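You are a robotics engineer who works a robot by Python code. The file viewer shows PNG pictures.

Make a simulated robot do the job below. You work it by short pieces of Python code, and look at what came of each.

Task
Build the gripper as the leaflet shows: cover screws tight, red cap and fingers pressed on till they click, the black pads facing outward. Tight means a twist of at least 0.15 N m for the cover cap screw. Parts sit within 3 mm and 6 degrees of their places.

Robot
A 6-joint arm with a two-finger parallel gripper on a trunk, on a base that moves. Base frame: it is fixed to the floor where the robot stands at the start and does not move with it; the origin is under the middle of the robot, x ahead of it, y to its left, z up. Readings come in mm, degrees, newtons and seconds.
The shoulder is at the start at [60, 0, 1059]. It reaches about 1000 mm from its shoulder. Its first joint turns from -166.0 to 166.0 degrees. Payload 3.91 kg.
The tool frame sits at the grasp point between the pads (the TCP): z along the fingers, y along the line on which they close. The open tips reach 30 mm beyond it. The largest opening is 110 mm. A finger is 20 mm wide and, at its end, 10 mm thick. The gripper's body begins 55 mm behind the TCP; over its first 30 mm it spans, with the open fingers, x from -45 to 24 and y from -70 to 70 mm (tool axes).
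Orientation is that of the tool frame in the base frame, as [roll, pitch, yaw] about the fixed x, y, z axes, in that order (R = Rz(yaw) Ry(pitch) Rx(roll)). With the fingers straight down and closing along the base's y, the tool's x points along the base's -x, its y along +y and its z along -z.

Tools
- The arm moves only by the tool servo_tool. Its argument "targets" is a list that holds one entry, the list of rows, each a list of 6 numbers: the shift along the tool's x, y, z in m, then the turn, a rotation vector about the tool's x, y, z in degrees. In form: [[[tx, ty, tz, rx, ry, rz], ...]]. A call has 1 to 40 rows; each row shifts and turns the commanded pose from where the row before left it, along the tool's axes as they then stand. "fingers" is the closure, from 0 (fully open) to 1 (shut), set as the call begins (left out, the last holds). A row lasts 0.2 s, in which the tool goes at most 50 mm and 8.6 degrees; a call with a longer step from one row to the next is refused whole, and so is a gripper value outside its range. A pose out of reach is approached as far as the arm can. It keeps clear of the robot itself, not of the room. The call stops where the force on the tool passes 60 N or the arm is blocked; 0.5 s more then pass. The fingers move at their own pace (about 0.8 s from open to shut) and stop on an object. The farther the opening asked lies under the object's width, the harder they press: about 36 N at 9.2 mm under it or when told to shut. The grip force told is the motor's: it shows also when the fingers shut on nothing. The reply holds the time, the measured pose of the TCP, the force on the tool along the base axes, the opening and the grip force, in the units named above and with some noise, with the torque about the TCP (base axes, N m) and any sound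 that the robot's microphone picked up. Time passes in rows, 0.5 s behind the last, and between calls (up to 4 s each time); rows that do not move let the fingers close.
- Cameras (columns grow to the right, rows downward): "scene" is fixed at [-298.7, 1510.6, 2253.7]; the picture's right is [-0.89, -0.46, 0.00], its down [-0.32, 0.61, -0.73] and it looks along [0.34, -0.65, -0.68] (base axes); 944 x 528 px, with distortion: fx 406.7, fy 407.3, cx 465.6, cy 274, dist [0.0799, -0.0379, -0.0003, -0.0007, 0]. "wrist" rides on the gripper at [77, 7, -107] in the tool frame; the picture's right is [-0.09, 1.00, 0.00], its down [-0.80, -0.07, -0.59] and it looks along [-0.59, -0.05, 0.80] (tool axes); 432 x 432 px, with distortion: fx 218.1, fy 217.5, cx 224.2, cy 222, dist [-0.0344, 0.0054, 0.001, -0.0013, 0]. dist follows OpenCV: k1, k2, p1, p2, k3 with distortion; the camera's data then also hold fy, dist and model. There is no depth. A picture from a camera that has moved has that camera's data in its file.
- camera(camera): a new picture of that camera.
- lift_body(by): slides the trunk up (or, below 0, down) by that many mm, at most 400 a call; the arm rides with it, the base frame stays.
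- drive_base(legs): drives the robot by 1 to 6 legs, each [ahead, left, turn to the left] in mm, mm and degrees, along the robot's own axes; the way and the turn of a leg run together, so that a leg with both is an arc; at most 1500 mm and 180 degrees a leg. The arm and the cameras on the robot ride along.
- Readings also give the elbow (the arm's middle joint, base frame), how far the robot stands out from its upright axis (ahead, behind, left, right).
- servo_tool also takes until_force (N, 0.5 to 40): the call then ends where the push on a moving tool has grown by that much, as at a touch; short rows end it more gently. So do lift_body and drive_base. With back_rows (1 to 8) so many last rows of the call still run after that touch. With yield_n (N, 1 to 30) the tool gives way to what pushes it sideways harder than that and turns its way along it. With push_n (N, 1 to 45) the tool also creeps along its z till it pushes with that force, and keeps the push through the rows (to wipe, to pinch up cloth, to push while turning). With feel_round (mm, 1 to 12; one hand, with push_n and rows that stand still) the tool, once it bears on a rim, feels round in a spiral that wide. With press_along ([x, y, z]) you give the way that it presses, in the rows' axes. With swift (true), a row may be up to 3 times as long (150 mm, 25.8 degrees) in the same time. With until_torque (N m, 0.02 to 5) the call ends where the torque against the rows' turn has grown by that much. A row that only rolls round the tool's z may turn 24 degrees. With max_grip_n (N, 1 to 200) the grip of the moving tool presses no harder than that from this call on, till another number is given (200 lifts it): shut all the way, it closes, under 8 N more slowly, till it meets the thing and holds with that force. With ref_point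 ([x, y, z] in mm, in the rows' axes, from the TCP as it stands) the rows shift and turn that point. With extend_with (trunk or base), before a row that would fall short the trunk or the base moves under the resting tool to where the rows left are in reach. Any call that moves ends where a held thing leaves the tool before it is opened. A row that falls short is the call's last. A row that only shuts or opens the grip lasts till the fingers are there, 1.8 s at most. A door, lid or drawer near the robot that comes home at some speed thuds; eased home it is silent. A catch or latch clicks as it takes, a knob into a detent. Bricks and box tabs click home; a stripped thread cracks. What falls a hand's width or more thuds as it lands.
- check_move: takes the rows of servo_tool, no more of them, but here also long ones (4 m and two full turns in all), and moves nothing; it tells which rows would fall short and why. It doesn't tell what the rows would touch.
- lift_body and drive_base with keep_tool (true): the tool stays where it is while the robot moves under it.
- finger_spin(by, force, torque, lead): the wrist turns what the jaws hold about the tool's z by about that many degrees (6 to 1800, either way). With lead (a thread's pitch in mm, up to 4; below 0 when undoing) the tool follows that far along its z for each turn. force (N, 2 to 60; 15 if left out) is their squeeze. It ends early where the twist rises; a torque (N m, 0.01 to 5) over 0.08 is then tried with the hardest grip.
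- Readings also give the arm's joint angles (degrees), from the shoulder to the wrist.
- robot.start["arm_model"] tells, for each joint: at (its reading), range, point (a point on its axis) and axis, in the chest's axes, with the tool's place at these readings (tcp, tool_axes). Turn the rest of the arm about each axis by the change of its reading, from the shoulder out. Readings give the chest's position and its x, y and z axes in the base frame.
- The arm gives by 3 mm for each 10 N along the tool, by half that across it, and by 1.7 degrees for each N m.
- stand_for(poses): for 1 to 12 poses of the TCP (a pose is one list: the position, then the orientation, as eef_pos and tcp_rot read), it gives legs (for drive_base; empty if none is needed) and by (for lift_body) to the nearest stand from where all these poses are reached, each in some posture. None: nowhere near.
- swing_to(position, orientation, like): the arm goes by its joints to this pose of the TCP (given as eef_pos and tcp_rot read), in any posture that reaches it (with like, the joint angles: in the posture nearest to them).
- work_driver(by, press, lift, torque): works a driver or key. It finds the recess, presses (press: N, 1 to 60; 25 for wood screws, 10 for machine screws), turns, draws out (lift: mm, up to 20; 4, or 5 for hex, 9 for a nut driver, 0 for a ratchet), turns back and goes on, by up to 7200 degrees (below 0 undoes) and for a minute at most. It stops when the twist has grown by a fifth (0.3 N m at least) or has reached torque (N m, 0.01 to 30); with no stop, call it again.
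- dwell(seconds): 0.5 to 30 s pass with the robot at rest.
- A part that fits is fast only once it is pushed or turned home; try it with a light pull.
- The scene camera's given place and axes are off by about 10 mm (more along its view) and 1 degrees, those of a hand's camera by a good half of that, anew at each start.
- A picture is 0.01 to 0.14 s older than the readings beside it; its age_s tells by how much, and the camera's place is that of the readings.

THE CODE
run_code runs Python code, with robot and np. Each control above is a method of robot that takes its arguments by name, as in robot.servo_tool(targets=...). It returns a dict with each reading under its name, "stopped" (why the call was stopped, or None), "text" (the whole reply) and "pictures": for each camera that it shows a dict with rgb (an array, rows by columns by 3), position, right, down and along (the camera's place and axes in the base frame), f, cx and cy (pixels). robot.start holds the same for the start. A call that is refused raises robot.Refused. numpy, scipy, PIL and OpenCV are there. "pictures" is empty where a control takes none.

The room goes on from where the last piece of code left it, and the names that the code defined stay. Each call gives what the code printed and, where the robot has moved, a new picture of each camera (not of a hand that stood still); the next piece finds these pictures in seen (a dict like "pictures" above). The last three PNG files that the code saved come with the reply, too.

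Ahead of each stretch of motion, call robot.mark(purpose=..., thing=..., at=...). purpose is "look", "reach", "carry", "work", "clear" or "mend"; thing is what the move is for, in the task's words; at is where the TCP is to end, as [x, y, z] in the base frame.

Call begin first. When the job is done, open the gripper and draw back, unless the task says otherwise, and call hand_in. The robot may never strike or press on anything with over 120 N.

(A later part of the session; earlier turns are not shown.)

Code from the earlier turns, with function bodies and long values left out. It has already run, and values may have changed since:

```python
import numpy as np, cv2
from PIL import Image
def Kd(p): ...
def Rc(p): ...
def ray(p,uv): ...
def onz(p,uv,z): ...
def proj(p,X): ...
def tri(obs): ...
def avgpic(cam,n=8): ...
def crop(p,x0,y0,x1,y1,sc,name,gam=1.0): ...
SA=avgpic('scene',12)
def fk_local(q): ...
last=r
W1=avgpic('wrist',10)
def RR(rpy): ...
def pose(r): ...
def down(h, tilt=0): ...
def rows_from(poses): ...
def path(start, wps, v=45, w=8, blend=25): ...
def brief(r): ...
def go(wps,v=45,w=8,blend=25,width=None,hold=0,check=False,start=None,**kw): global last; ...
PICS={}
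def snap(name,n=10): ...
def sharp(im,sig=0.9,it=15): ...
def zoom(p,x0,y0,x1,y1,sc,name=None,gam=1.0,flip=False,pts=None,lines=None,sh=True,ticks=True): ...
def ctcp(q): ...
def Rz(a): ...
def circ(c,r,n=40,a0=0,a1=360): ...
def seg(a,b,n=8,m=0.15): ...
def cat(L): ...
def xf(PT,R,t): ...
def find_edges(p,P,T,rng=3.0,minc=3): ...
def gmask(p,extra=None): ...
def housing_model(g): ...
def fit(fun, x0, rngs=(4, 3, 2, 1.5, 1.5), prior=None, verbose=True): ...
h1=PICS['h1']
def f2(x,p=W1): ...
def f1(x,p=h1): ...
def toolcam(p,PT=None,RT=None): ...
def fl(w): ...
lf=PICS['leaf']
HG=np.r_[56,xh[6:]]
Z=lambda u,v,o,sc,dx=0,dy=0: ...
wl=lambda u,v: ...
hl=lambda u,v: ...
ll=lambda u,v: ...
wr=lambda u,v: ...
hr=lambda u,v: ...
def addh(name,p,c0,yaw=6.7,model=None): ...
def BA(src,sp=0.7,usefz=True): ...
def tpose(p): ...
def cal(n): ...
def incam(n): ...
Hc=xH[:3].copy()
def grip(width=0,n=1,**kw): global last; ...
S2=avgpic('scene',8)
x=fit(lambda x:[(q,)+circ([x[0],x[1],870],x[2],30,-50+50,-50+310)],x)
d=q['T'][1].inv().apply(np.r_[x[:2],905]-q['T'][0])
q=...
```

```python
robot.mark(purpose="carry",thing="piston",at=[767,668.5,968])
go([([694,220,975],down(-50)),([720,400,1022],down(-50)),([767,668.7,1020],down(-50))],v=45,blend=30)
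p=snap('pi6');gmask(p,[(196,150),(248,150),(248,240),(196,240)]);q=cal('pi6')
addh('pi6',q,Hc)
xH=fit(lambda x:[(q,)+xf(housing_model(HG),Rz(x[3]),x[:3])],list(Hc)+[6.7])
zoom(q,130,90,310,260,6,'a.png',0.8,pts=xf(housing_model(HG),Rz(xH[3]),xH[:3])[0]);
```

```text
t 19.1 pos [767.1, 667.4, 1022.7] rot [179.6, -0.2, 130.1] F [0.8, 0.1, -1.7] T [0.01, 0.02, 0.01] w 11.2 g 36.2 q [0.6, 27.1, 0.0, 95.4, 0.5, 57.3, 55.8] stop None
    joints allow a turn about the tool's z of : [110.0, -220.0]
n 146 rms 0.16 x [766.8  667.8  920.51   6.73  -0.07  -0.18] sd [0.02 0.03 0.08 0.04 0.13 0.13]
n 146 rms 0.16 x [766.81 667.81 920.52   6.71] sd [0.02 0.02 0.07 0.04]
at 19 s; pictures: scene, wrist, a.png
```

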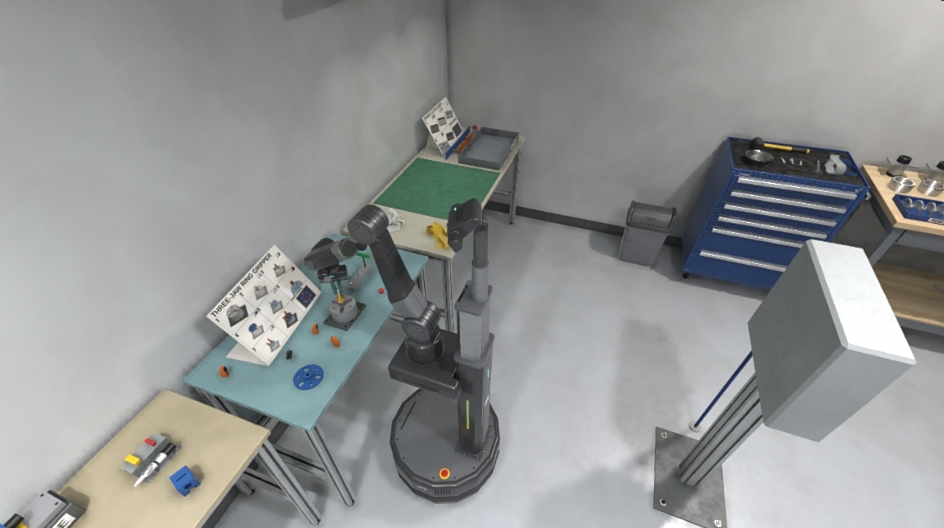

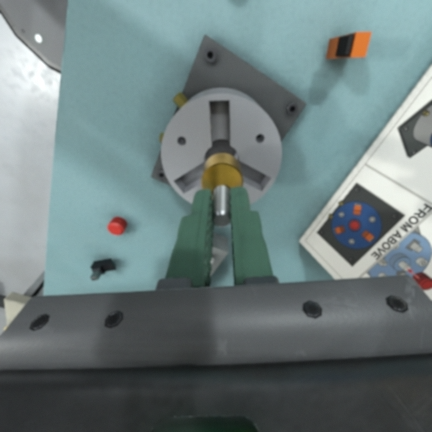

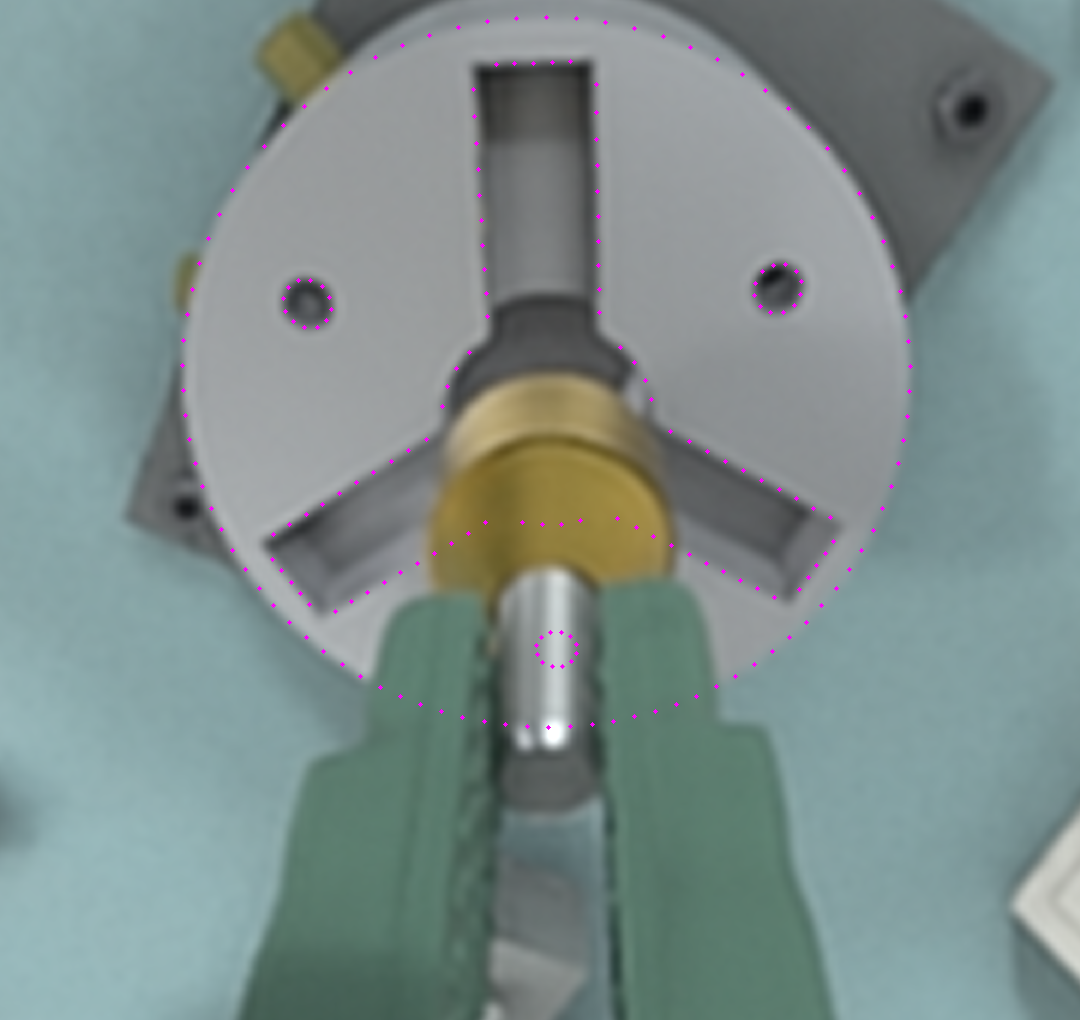

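```python
print('rodtop',tri([(cal('pi3'),(227.8,186.7)),(cal('pi5'),(221.25,219.75))]))
q5=cal('pi5')
for z in(865,870,875):
    x=fit(lambda x:[(q5,)+circ([x[0],x[1],z],x[2],20,130-100,130+100)],list(onz(q5,(222,183),z)[:2])+[14.8],verbose=False);print(z,x[2],q5['T'][1].inv().apply(np.r_[x[:2],z]-q5['T'][0]))
for z in(842,845,848): print(z,q5['T'][1].inv().apply(onz(q5,(222,152.7),z)-q5['T'][0]))
a=zoom(PICS['pi2'],295,25,395,95,12,gam=.55);b=zoom(p,80,245,130,295,12,gam=.55);c_=zoom(W1,368,125,418,175,12,gam=.55)
Image.fromarray(np.vstack([a,np.hstack([b,c_])])).save('a.png')
print('rackbase',tri([(cal('pi1'),(1314/3.5,520/3.5)),(cal('h1'),hr(215,1015)[1]),(cal('W1'),wr(420,130)[1])]))
```

```text
rodtop (array([692.85, 209.01, 919.66]), [array([0.2, 0. ]), array([-0.2, -0. ])])
865 15.388092042674774 [-3.51 -0.51 64.9 ]
870 14.904395543330455 [-1.07 -0.25 59.9 ]
875 14.435290618857724 [ 1.35  0.02 54.9 ]
842 [12.7   1.21 87.9 ]
845 [13.71  1.32 84.9 ]
848 [14.72  1.42 81.9 ]
rackbase (array([843.1 , 377.35, 848.51]), [array([-0.4, -2.3]), array([ 1.2, -0. ]), array([-1.5,  1. ])])
at 19 s; pictures: a.png
```

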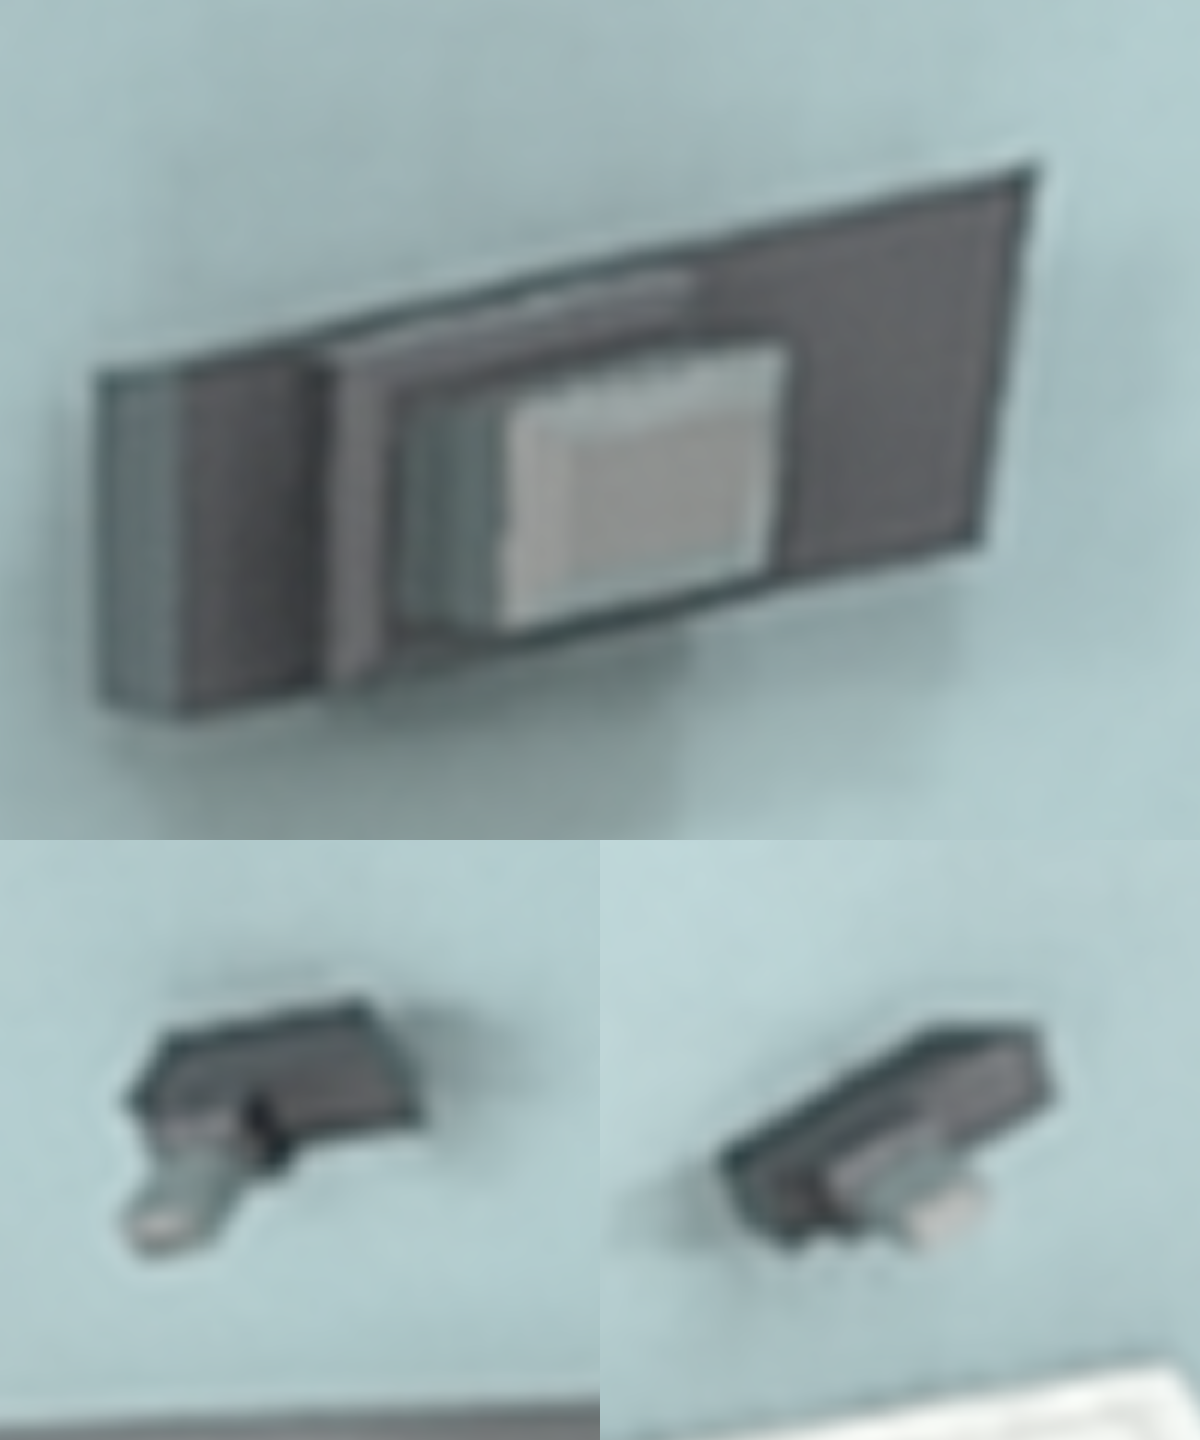

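```python
def hfit(name,extra=None,model=None,c0=None,yaw=6.72):
    p=snap(name);gmask(p,extra);q=cal(name);M=model or housing_model(HG)
    x=fit(lambda x:[(q,)+xf(M,Rz(x[3]),x[:3])],list(Hc if c0 is None else c0)+[yaw]);return q,x
Hc=np.array([767,668,920.8])
go([([766.25,668.8,1008],down(-50))],v=10,blend=4)
q,xH=hfit('pi7',[(196,150),(248,150),(248,240),(196,240)])
b=q['T'][0]+q['T'][1].apply([-1.1,-.2,84]);print(b,b-xH[:3])
```

```text
t 20.2 pos [766.2, 669.5, 1007.5] rot [-179.7, 0.2, 130.1] F [0.3, 0.2, -1.8] T [-0.03, 0.0, 0.02] w 11.2 g 36.0 q [0.1, 28.5, 0.0, 96.5, -0.3, 55.2, 56.8] stop None
    joints allow a turn about the tool's z of : [110.0, -230.0]
n 143 rms 0.15 x [766.77 668.21 920.19   6.72] sd [0.02 0.02 0.06 0.03]
[766.56 668.03 923.51] [-0.2  -0.18  3.31]
at 20 s; pictures: scene, wrist
```

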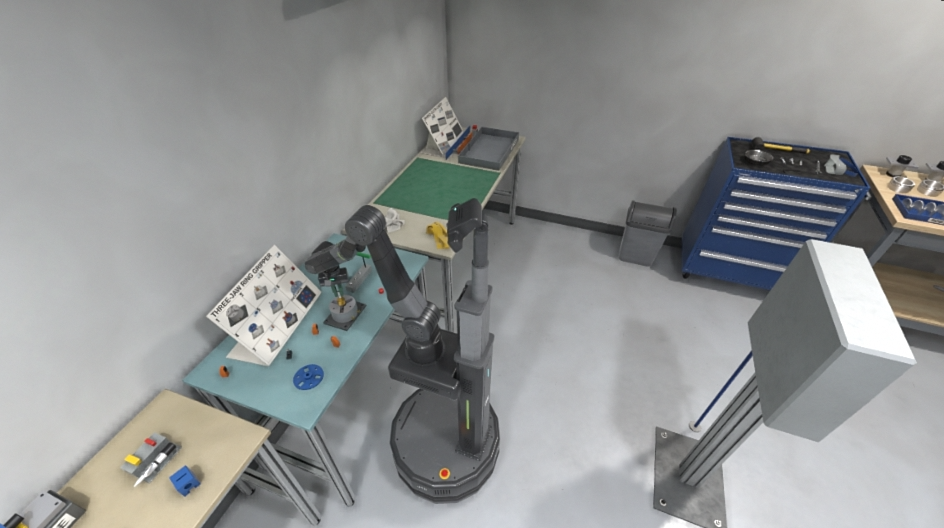

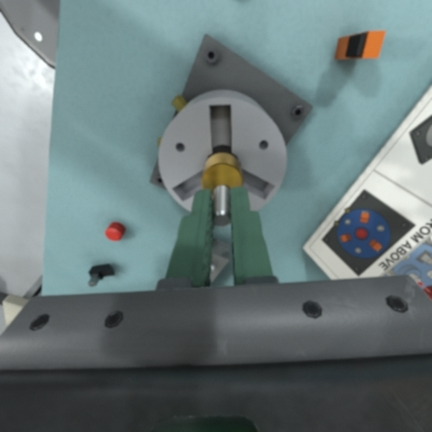

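```python
def lin(d,step=4,turn=0,width=None,hold=0,**kw):
    # straight shift d (base axes, mm) from the present pose, optional turn about base z
    global last
    t,R=pose(last);d=np.array(d,float);n=max(int(np.ceil(max(np.linalg.norm(d)/step,abs(turn)/8))),1)
    rows=rows_from([(t+d*i/n,Rz(turn*i/n)*R) for i in range(n+1)])+[[0.]*6]*hold
    if width is not None: kw['fingers']=float(np.clip(1-width/110,0,1))
    last=robot.servo_tool(targets=[rows],**kw);brief(last);return last
lin([0.2,0,-48],4,until_force=6)
q,xH=hfit('pi8',[(196,150),(248,150),(248,240),(196,240)])
b=q['T'][0]+q['T'][1].apply([-1.1,-.2,84]);print(b,b-xH[:3])
zoom(q,130,90,310,260,6,'a.png',0.8);
```

```text
t 23.1 pos [766.8, 669.0, 959.8] rot [-179.7, 0.3, 130.0] F [1.5, -0.6, -0.7] T [-0.06, -0.1, 0.02] w 11.3 g 35.8 q [0.1, 33.4, 0.0, 99.1, -0.6, 47.4, 57.0] stop None
    joints allow a turn about the tool's z of : [110.0, -230.0]
n 137 rms 0.15 x [766.96 668.62 920.39   6.66] sd [0.02 0.02 0.04 0.03]
[767.34 667.48 875.81] [  0.38  -1.13 -44.59]
at 23 s; pictures: scene, wrist, a.png
```

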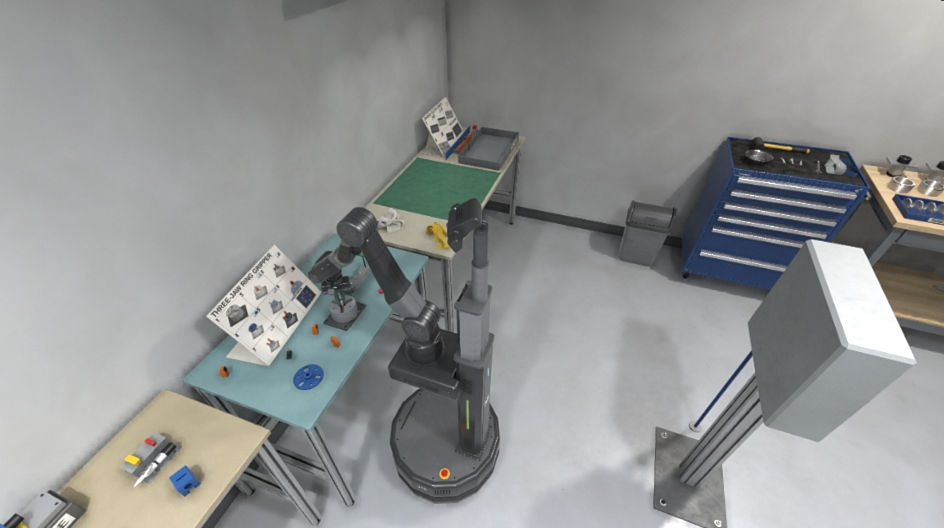

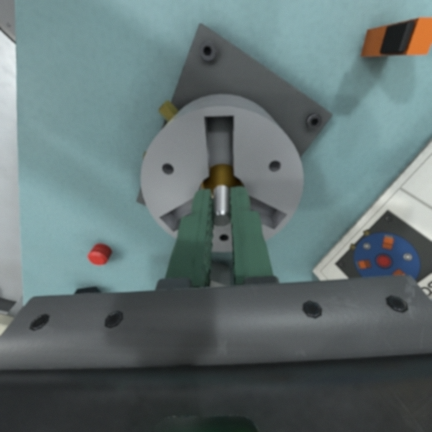

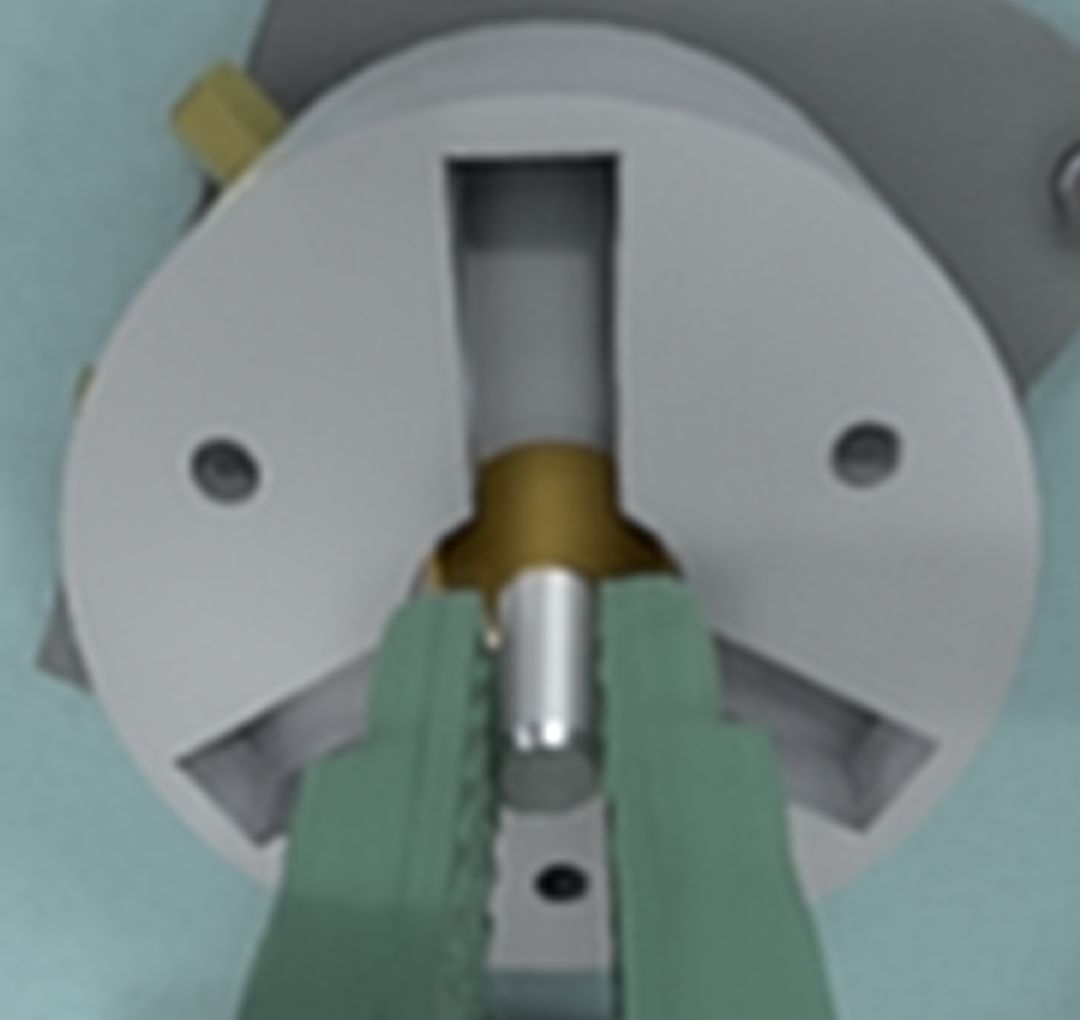

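```python
lin([0,0,-6],1.5,until_force=4)
```

```text
t 24.1 pos [766.9, 669.0, 959.8] rot [-179.6, 0.3, 130.0] F [1.1, -1.9, -0.1] T [-0.04, -0.07, 0.0] w 11.3 g 36.1 q [0.1, 33.5, 0.0, 99.0, -0.5, 47.5, 57.0] stop stopped in row 2: the force on the tool changed by as much as was asked; the commanded pose now lies on the row's line, as far along as the tool got
    joints allow a turn about the tool's z of : [110.0, -230.0]
    stopped in row 2 : the force on the tool changed by as much as was asked; the commanded pose now lies on the row's line, as far along as the tool got
at 24 s; pictures: scene, wrist
```

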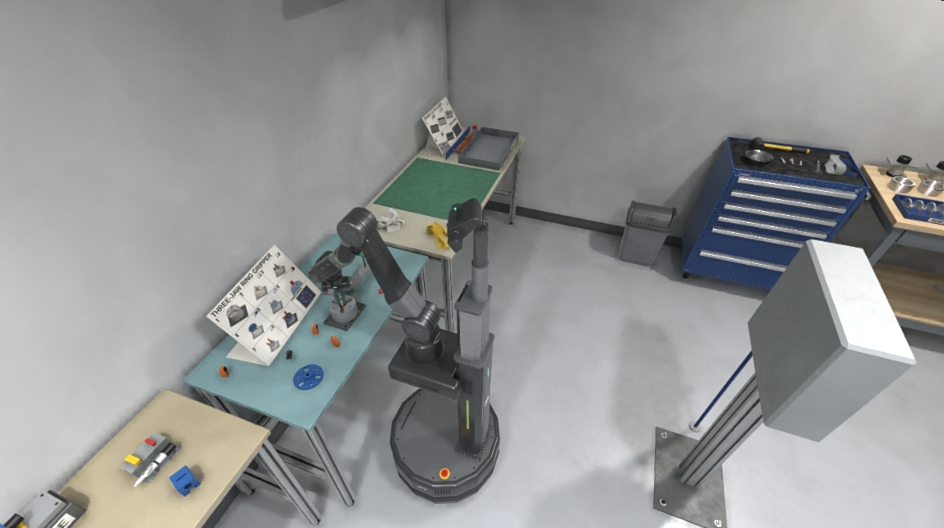

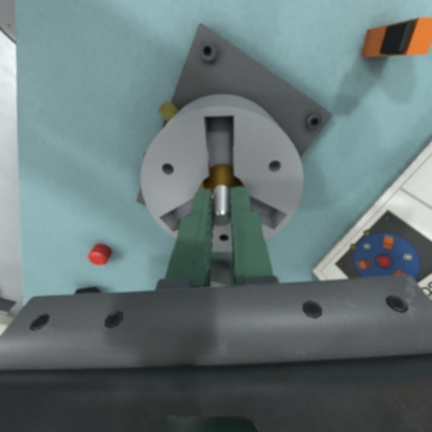

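```python
q2=cal('pi2');q1=cal('pi1');q6=cal('pi6');qW=cal('W1')
z2=lambda u,v:Z(u,v,(295,25),12);z1=lambda u,v:Z(u,v,(278,35),12,600);z6=lambda u,v:Z(u,v,(80,245),12,0,840);zW=lambda u,v:Z(u,v,(30,50),12)
J={}
for n,o in dict(noseR=[(q2,z2(985,548)),(q1,z1(1252,410)),(q6,z6(432,1125)),(qW,zW(452,452))],noseL=[(q2,z2(1043,158)),(q1,z1(1266,148))],tailRtop=[(q2,z2(175,722)),(q1,z1(692,538)),(q6,z6(122,1165))][:2],tailLtop=[(q2,z2(182,368)),(q1,z1(688,292)),(q6,z6(120,1102)),(qW,zW(178,95))],tailLbot=[(q2,z2(95,370)),(q1,z1(642,292)),(q6,z6(165,1035)),(qW,zW(243,92))],post=[(q2,z2(655,490)),(q1,z1(975,372)),(q6,z6(158,1228)),(qW,zW(143,240))]).items():
    J[n]=tri(o);print(n,J[n])
for n,uv,z in [('noseR',z2(985,548),863),('noseL',z2(1043,158),863),('tR',z2(175,722),863),('tL',z2(182,368),863),('tLb',z2(95,370),848),('tRb',z2(98,705),848),('neckLb',z2(328,358),863),('neckRb',z2(325,682),863),('neckLt',z2(388,385),872),('neckLb2',z2(698,268),863),('pL',z2(508,400),884),('pR',z2(495,635),884),('pL2',z2(790,342),884),('pR2',z2(768,570),884)]:
    print(n,Rz(-47).apply(onz(q2,uv,z)-J['post'][0]))
```

```text
noseR (array([738.58, 392.47, 864.48]), [array([0.6, 0.6]), array([-0.5, -0.8]), array([ 0.2, -0.1]), array([-0.2, -0. ])])
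noseL (array([729.26, 405.1 , 858.73]), [array([-0.2,  1.1]), array([ 0.1, -0.8])])
tailRtop (array([713.37, 363.69, 855.92]), [array([-0.3,  0.9]), array([ 0.2, -0.6])])
tailLtop (array([700.28, 373.28, 865.2 ]), [array([1. , 1.2]), array([-0.2, -0.6]), array([ 0.2, -0.3]), array([-0.6, -0.5])])
tailLbot (array([700.01, 373.18, 852.13]), [array([1. , 1.4]), array([-0.1, -0.3]), array([-0.1, -0.3]), array([-0.3, -0.3])])
post (array([714.39, 377.94, 885.92]), [array([0.2, 0.9]), array([-0.7, -1. ]), array([0.6, 0.6]), array([ 0.2, -0.6])])
noseR [ 27.59  -7.58 -22.92]
noseL [ 27.58   8.32 -22.92]
tR [-13.16  -7.55 -22.92]
tL [-12.87   7.75 -22.92]
tLb [-12.65   7.97 -37.92]
tRb [-12.69  -7.89 -37.92]
neckLb [ -5.83   6.79 -22.92]
neckRb [ -5.5   -7.22 -22.92]
neckLt [ -6.34   5.62 -13.92]
neckLb2 [ 11.73   7.03 -22.92]
pL [-5.85  4.77 -1.92]
pR [-5.78 -4.   -1.92]
pL2 [ 5.89  4.6  -1.92]
pR2 [ 6.02 -3.76 -1.92]
at 24 s; pictures: none, as the robot has not moved
```

```python
robot.mark(purpose="clear",thing="piston",at=[767,669,1000])
grip(32)
robot.mark(purpose="reach",thing="first jaw",at=[714.4,378,903])
go([([767,668,1008],down(-50)),([750,560,1000],down(-15)),([714.4,378,940],down(47))],v=45,blend=22)
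snap('j1a');q=cal('j1a');zoom(q,160,120,290,250,8,'a.png',0.6,pts=[J['post'][0]]);
```

```text
t 24.8 pos [766.0, 669.8, 961.3] rot [-179.6, 0.3, 130.0] F [0.0, 0.2, -0.8] T [0.01, 0.0, 0.0] w 32.3 g 0.0 q [0.0, 33.4, 0.0, 99.0, -0.5, 47.6, 57.0] stop None
    mean force : [0.89, -0.8, -0.18]
    joints allow a turn about the tool's z of : [110.0, -230.0]
t 29.0 pos [712.4, 375.6, 937.6] rot [179.7, 0.4, -133.0] F [-0.7, 0.1, 0.0] T [0.0, -0.02, 0.05] w 32.3 g 0.0 q [38.4, 41.0, 0.0, 89.6, 0.6, 49.6, -79.0] stop None
    joints allow a turn about the tool's z of : [250.0, -90.0]
at 29 s; pictures: scene, wrist, a.png
```

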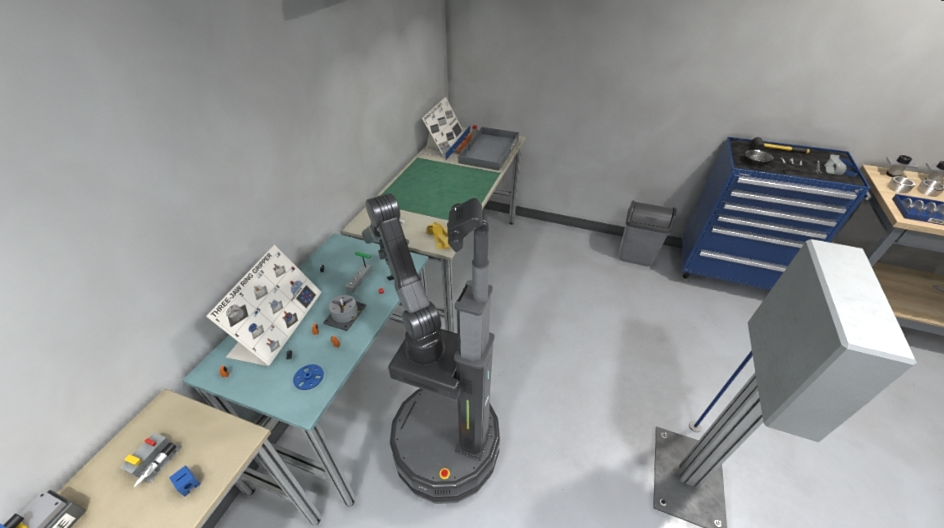

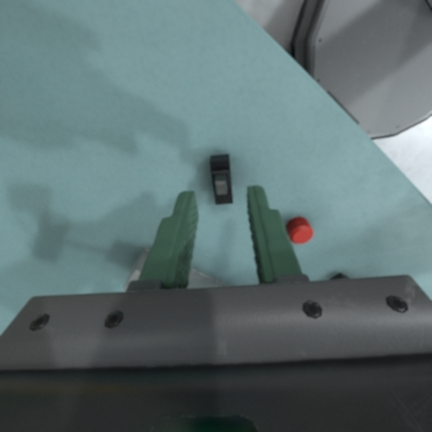

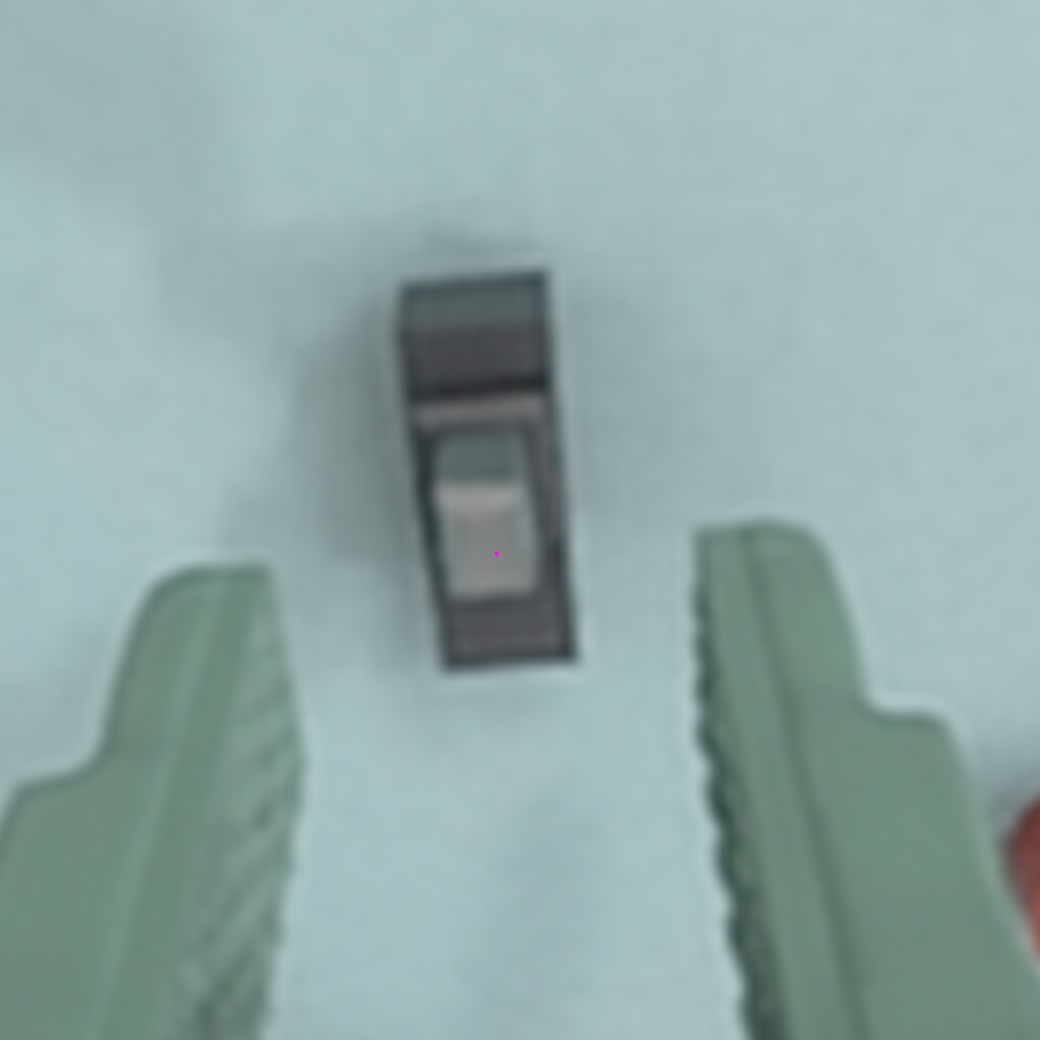

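```python
def prism(poly,hw):
    # convex polygon in (x,z), counter-clockwise, extruded along y
    n=len(poly);V=np.array([[x,sg*hw,z] for sg in(-1,1) for x,z in poly],float)
    F=[list(range(n)),list(range(n,2*n))]+[[i,(i+1)%n,n+(i+1)%n,n+i] for i in range(n)]
    c=V.mean(0);N=[]
    for f in F:
        nn=np.cross(V[f[1]]-V[f[0]],V[f[2]]-V[f[1]]);nn/=np.linalg.norm(nn)
        if nn@(V[f[0]]-c)<0:nn=-nn
        N.append(np.r_[nn,-nn@V[f[0]]])
    E={}
    for k,f in enumerate(F):
        for i in range(len(f)):E.setdefault(tuple(sorted((f[i],f[(i+1)%len(f)]))),[]).append(k)
    return V,np.array(N),E
def pedges(parts,ns=10):
    return cat([seg(V[a],V[b],ns,.12) for V,N,E in parts for (a,b) in E])
def pvis(parts,cam,use,ns=10,sil=True):
    P=pedges(parts,ns)[0];keep=[]
    for k,(V,N,E) in enumerate(parts):
        fr=N[:,:3]@cam+N[:,3]>0
        for e,fs in E.items(): keep+=[(k in use) and (fr[fs].sum()==1 or (not sil and fr[fs].sum()==2))]*ns
    keep=np.array(keep);D=cam-P
    for V,N,E in parts:
        a=P@N[:,:3].T+N[:,3]+.03;b=D@N[:,:3].T;t=-a/np.where(np.abs(b)<1e-9,1e-9,b)
        t0=np.where(b<0,t,-np.inf).max(1);t1=np.where(b>=0,t,np.inf).min(1)
        keep&=~((t0<t1)&(t1>0))
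    return keep
def pfit(views,partsf,posef,x0,use,rngs=(3,2,1.5,1.5),prior=None,sil=True):
    x=np.array(x0,float)
    for j,rg in enumerate(rngs):
        K=[]
        for i,q in enumerate(views):
            R,t=posef(x,i);K.append(pvis(partsf(x),R.inv().apply(q['position']-t),use,sil=sil))
        def fun(x):
            P,T=pedges(partsf(x));return [(q,)+xf((P[K[i]],T[K[i]]),*posef(x,i)) for i,q in enumerate(views)]
        x=fit(fun,x,(rg,),prior,j==len(rngs)-1)
    return x,fun(x)
def box(x0,x1,z0,z1,hw): return prism([(x0,z0),(x1,z0),(x1,z1),(x0,z1)],hw)
def jawparts(g):
    a,b,hw,h1,px,py,h3=g
    return [prism([(-a,0),(b-8,0),(b,h1),(-a,h1)],hw),box(-8,8,h1-1,h1+8,7),box(-px,px,h1,h3,py)]
vs=[q,q2,q1,q6,qW]
x,F=pfit(vs,lambda x:jawparts(x[4:11]),lambda x,i:(Rz(x[3]),x[:3]+x[11+3*i:14+3*i]),[714.4,378,848,47,13,27.5,7.7,15,6,4.2,35]+[0]*15,(0,2),prior=lambda x:x[11:]/.3)
print(x[11:].reshape(-1,3))
def around(q,P,sc=10,hw=32,**kw):
    c=np.round(proj(q,P).mean(0)).astype(int);return zoom(q,c[0]-hw,c[1]-hw,c[0]+hw,c[1]+hw,sc,pts=P,**kw)
Image.fromarray(np.hstack([around(f[0],f[1],7,45,gam=.6) for f in (F[0],F[1],F[3])])).save('a.png')
```

```text
n 389 rms 0.17 x [714.94 377.48 850.93  47.36  13.65  26.79   7.71  13.71   6.06   4.11
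  33.07  -0.34  -0.62  -0.06  -0.72   0.56  -0.4    0.35   0.14   0.26
   0.01  -0.35   0.35   0.71   0.27  -0.14] sd [0.09 0.1  0.18 0.06 0.06 0.06 0.02 0.14 0.07 0.02 0.17 0.09 0.11 0.14
 0.09 0.1  0.13 0.09 0.1  0.15 0.1  0.16 0.15 0.09 0.13 0.16]
[[-0.34 -0.62 -0.06]
 [-0.72  0.56 -0.4 ]
 [ 0.35  0.14  0.26]
 [ 0.01 -0.35  0.35]
 [ 0.71  0.27 -0.14]]
at 29 s; pictures: a.png
```

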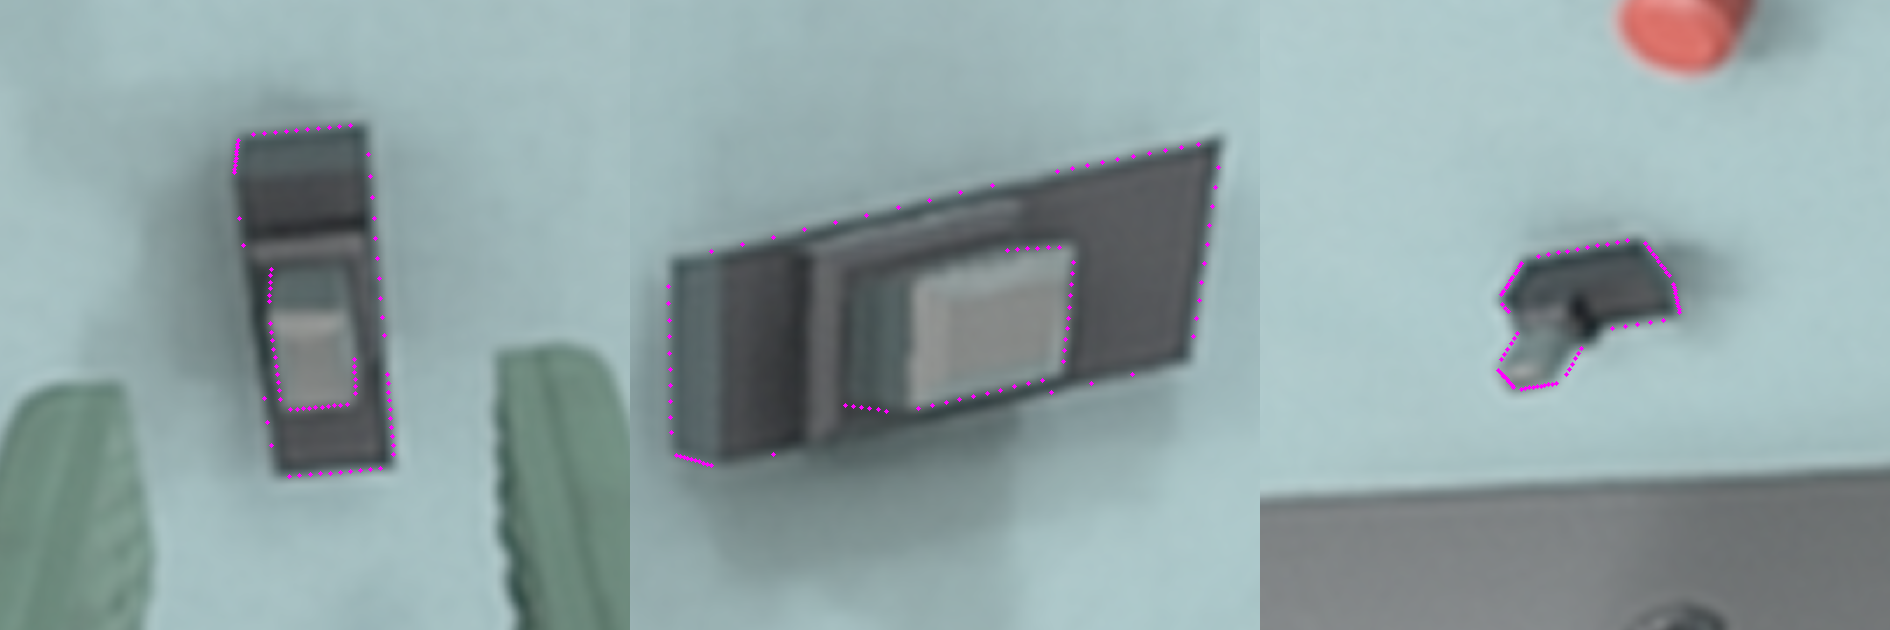

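```python
JG=x[4:11].copy();JP=jawparts(JG);ZT=850.7
def jawfit(q,x0):
    x,F=pfit([q],lambda x:JP,lambda x,i:(Rz(x[2]),np.r_[x[:2],ZT]),x0,(0,2));return x,F
def intool(q,X): return q['T'][1].inv().apply(np.array(X)-q['T'][0])
go([([714.7,377.0,904.5],down(47.3))],v=20,blend=8)
p=snap('j1b');gmask(p);q=cal('j1b');x,F=jawfit(q,[714.7,377,47.3]);d=intool(q,[x[0],x[1],880]);print(d)
if abs(d[1])<2 and abs(d[0])<3:
    grip();snap('j1c');q=cal('j1c')
zoom(q,160,130,290,260,8,'a.png',0.6,pts=F[0][1]);
```

```text
t 30.0 pos [715.9, 376.9, 905.0] rot [-180.0, 0.2, -133.1] F [-0.6, 0.5, -0.1] T [-0.01, 0.02, 0.01] w 32.3 g 0.1 q [38.0, 44.5, 0.0, 90.5, 0.3, 44.9, -78.4] stop None
    joints allow a turn about the tool's z of : [250.0, -90.0]
n 81 rms 0.25 x [715.43 377.15  47.07] sd [0.05 0.04 0.18]
[ 0.23  0.52 25.  ]
t 31.2 pos [715.3, 379.0, 905.5] rot [-179.7, -0.2, -132.6] F [-0.3, -0.3, 0.0] T [0.01, 0.0, 0.0] w 7.3 g 36.2 q [37.7, 44.3, 0.0, 90.8, -0.3, 44.5, -78.0] stop None
    mean force : [-0.04, 0.28, -0.27]
    joints allow a turn about the tool's z of : [250.0, -90.0]
at 31 s; pictures: scene, wrist, a.png
```

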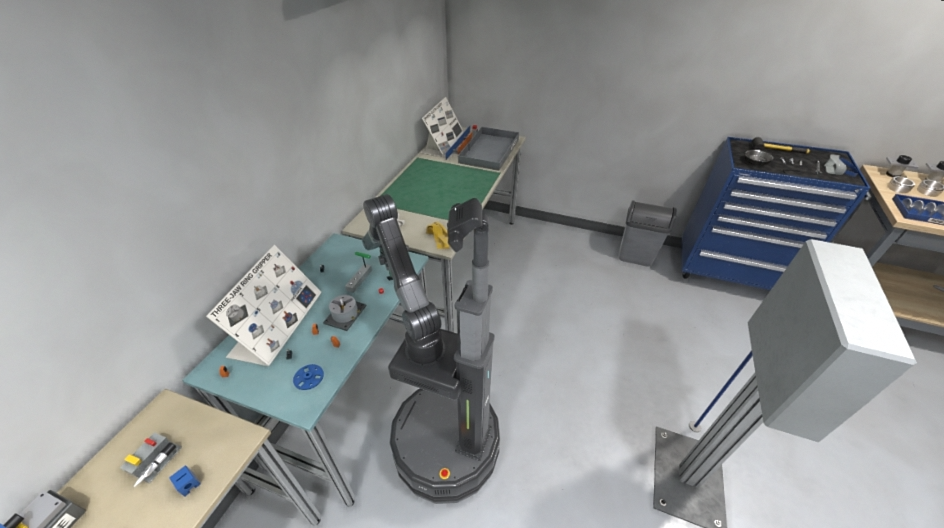

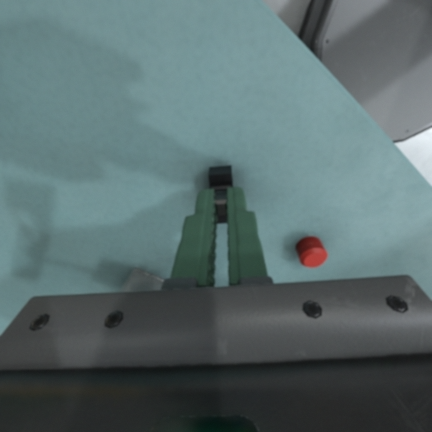

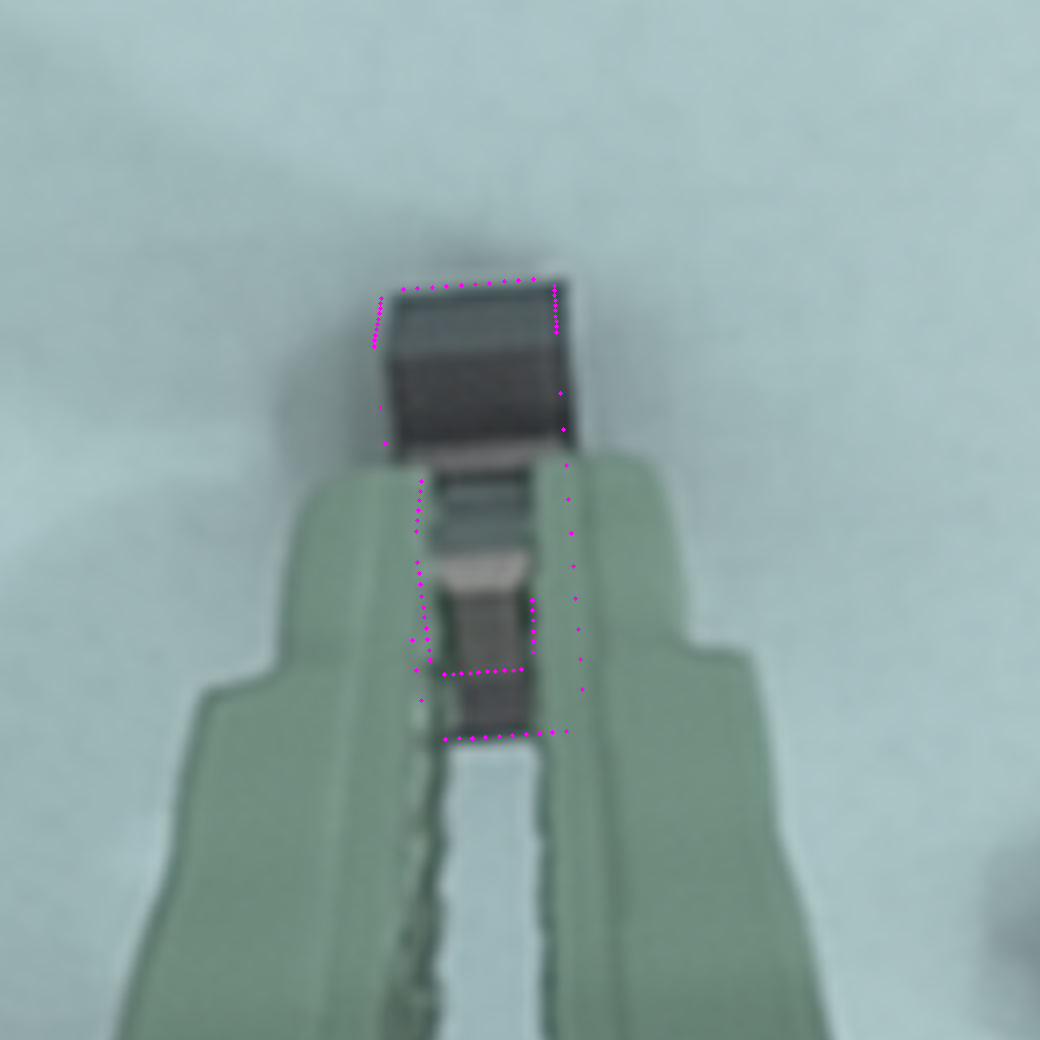

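```python
gmask(PICS['j1c']);q=cal('j1c');x,F=jawfit(q,x);JT=intool(q,[x[0],x[1],ZT]);print(JT,x[2]-(q['T'][1].as_euler('xyz',degrees=True)[2]+180))
def rectify(p,c,hw,sc,yaw=0,sh=True,gam=1):
    g=np.arange(-hw,hw,1/sc);X,Y=np.meshgrid(g,-g);P=Rz(yaw).apply(np.c_[X.ravel(),Y.ravel(),0*X.ravel()])+c
    u=proj(p,P).reshape(X.shape+(2,)).astype(np.float32)
    im=cv2.remap(sharp(p['rgb']) if sh else p['rgb'].astype(np.float32),u[...,0],u[...,1],cv2.INTER_CUBIC);return (np.clip(im/255,0,1)**gam*255).astype(np.uint8)
cc=onz(SA,(275+268/8-.45,240+1096/8-.45),855);print(cc)
a=rectify(SA,cc,70,5,sh=False)
K,dd=Kd(lf);und=lambda uv:cv2.undistortPoints(np.array(uv,float).reshape(-1,1,2),K,dd,P=K).reshape(-1,2)
cs=und([ll(*u)[1] for u in[(1410,89),(1741,47),(1762,318),(1445,354)]])
Hm=cv2.getPerspectiveTransform(cs.astype(np.float32),np.float32([[-1,-1],[1,-1],[1,1],[-1,1]]))
sc_=cv2.perspectiveTransform(und([ll(*u)[1] for u in[(1577,112),(1664,241),(1522,257)]])[None],Hm)[0]
Af=cv2.getAffineTransform(sc_.astype(np.float32),np.float32([[0,-40],[34.64,20],[-34.64,20]])*5+350)
b=cv2.warpPerspective(cv2.undistort(sharp(lf['rgb']),K,dd),np.vstack([Af,[0,0,1]])@Hm,(700,700),flags=cv2.INTER_CUBIC)
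Image.fromarray(np.hstack([a,np.clip(b,0,255).astype(np.uint8)])).save('a.png')
zoom(lf,135,95,215,155,16,'b.png',flip=True)
Image.fromarray(np.hstack([zoom(h1,358,122,428,187,9),zoom(PICS['pi7'],325,15,395,80,9),zoom(W1,325,28,395,93,9)])).save('c.png')
```

```text
n 30 rms 0.14 x [714.82 378.14  48.61] sd [0.05 0.05 0.34]
[ 0.8   0.02 54.8 ] 1.1814458178162184
[667.23 990.66 855.  ]
at 31 s; pictures: a.png, b.png, c.png
```

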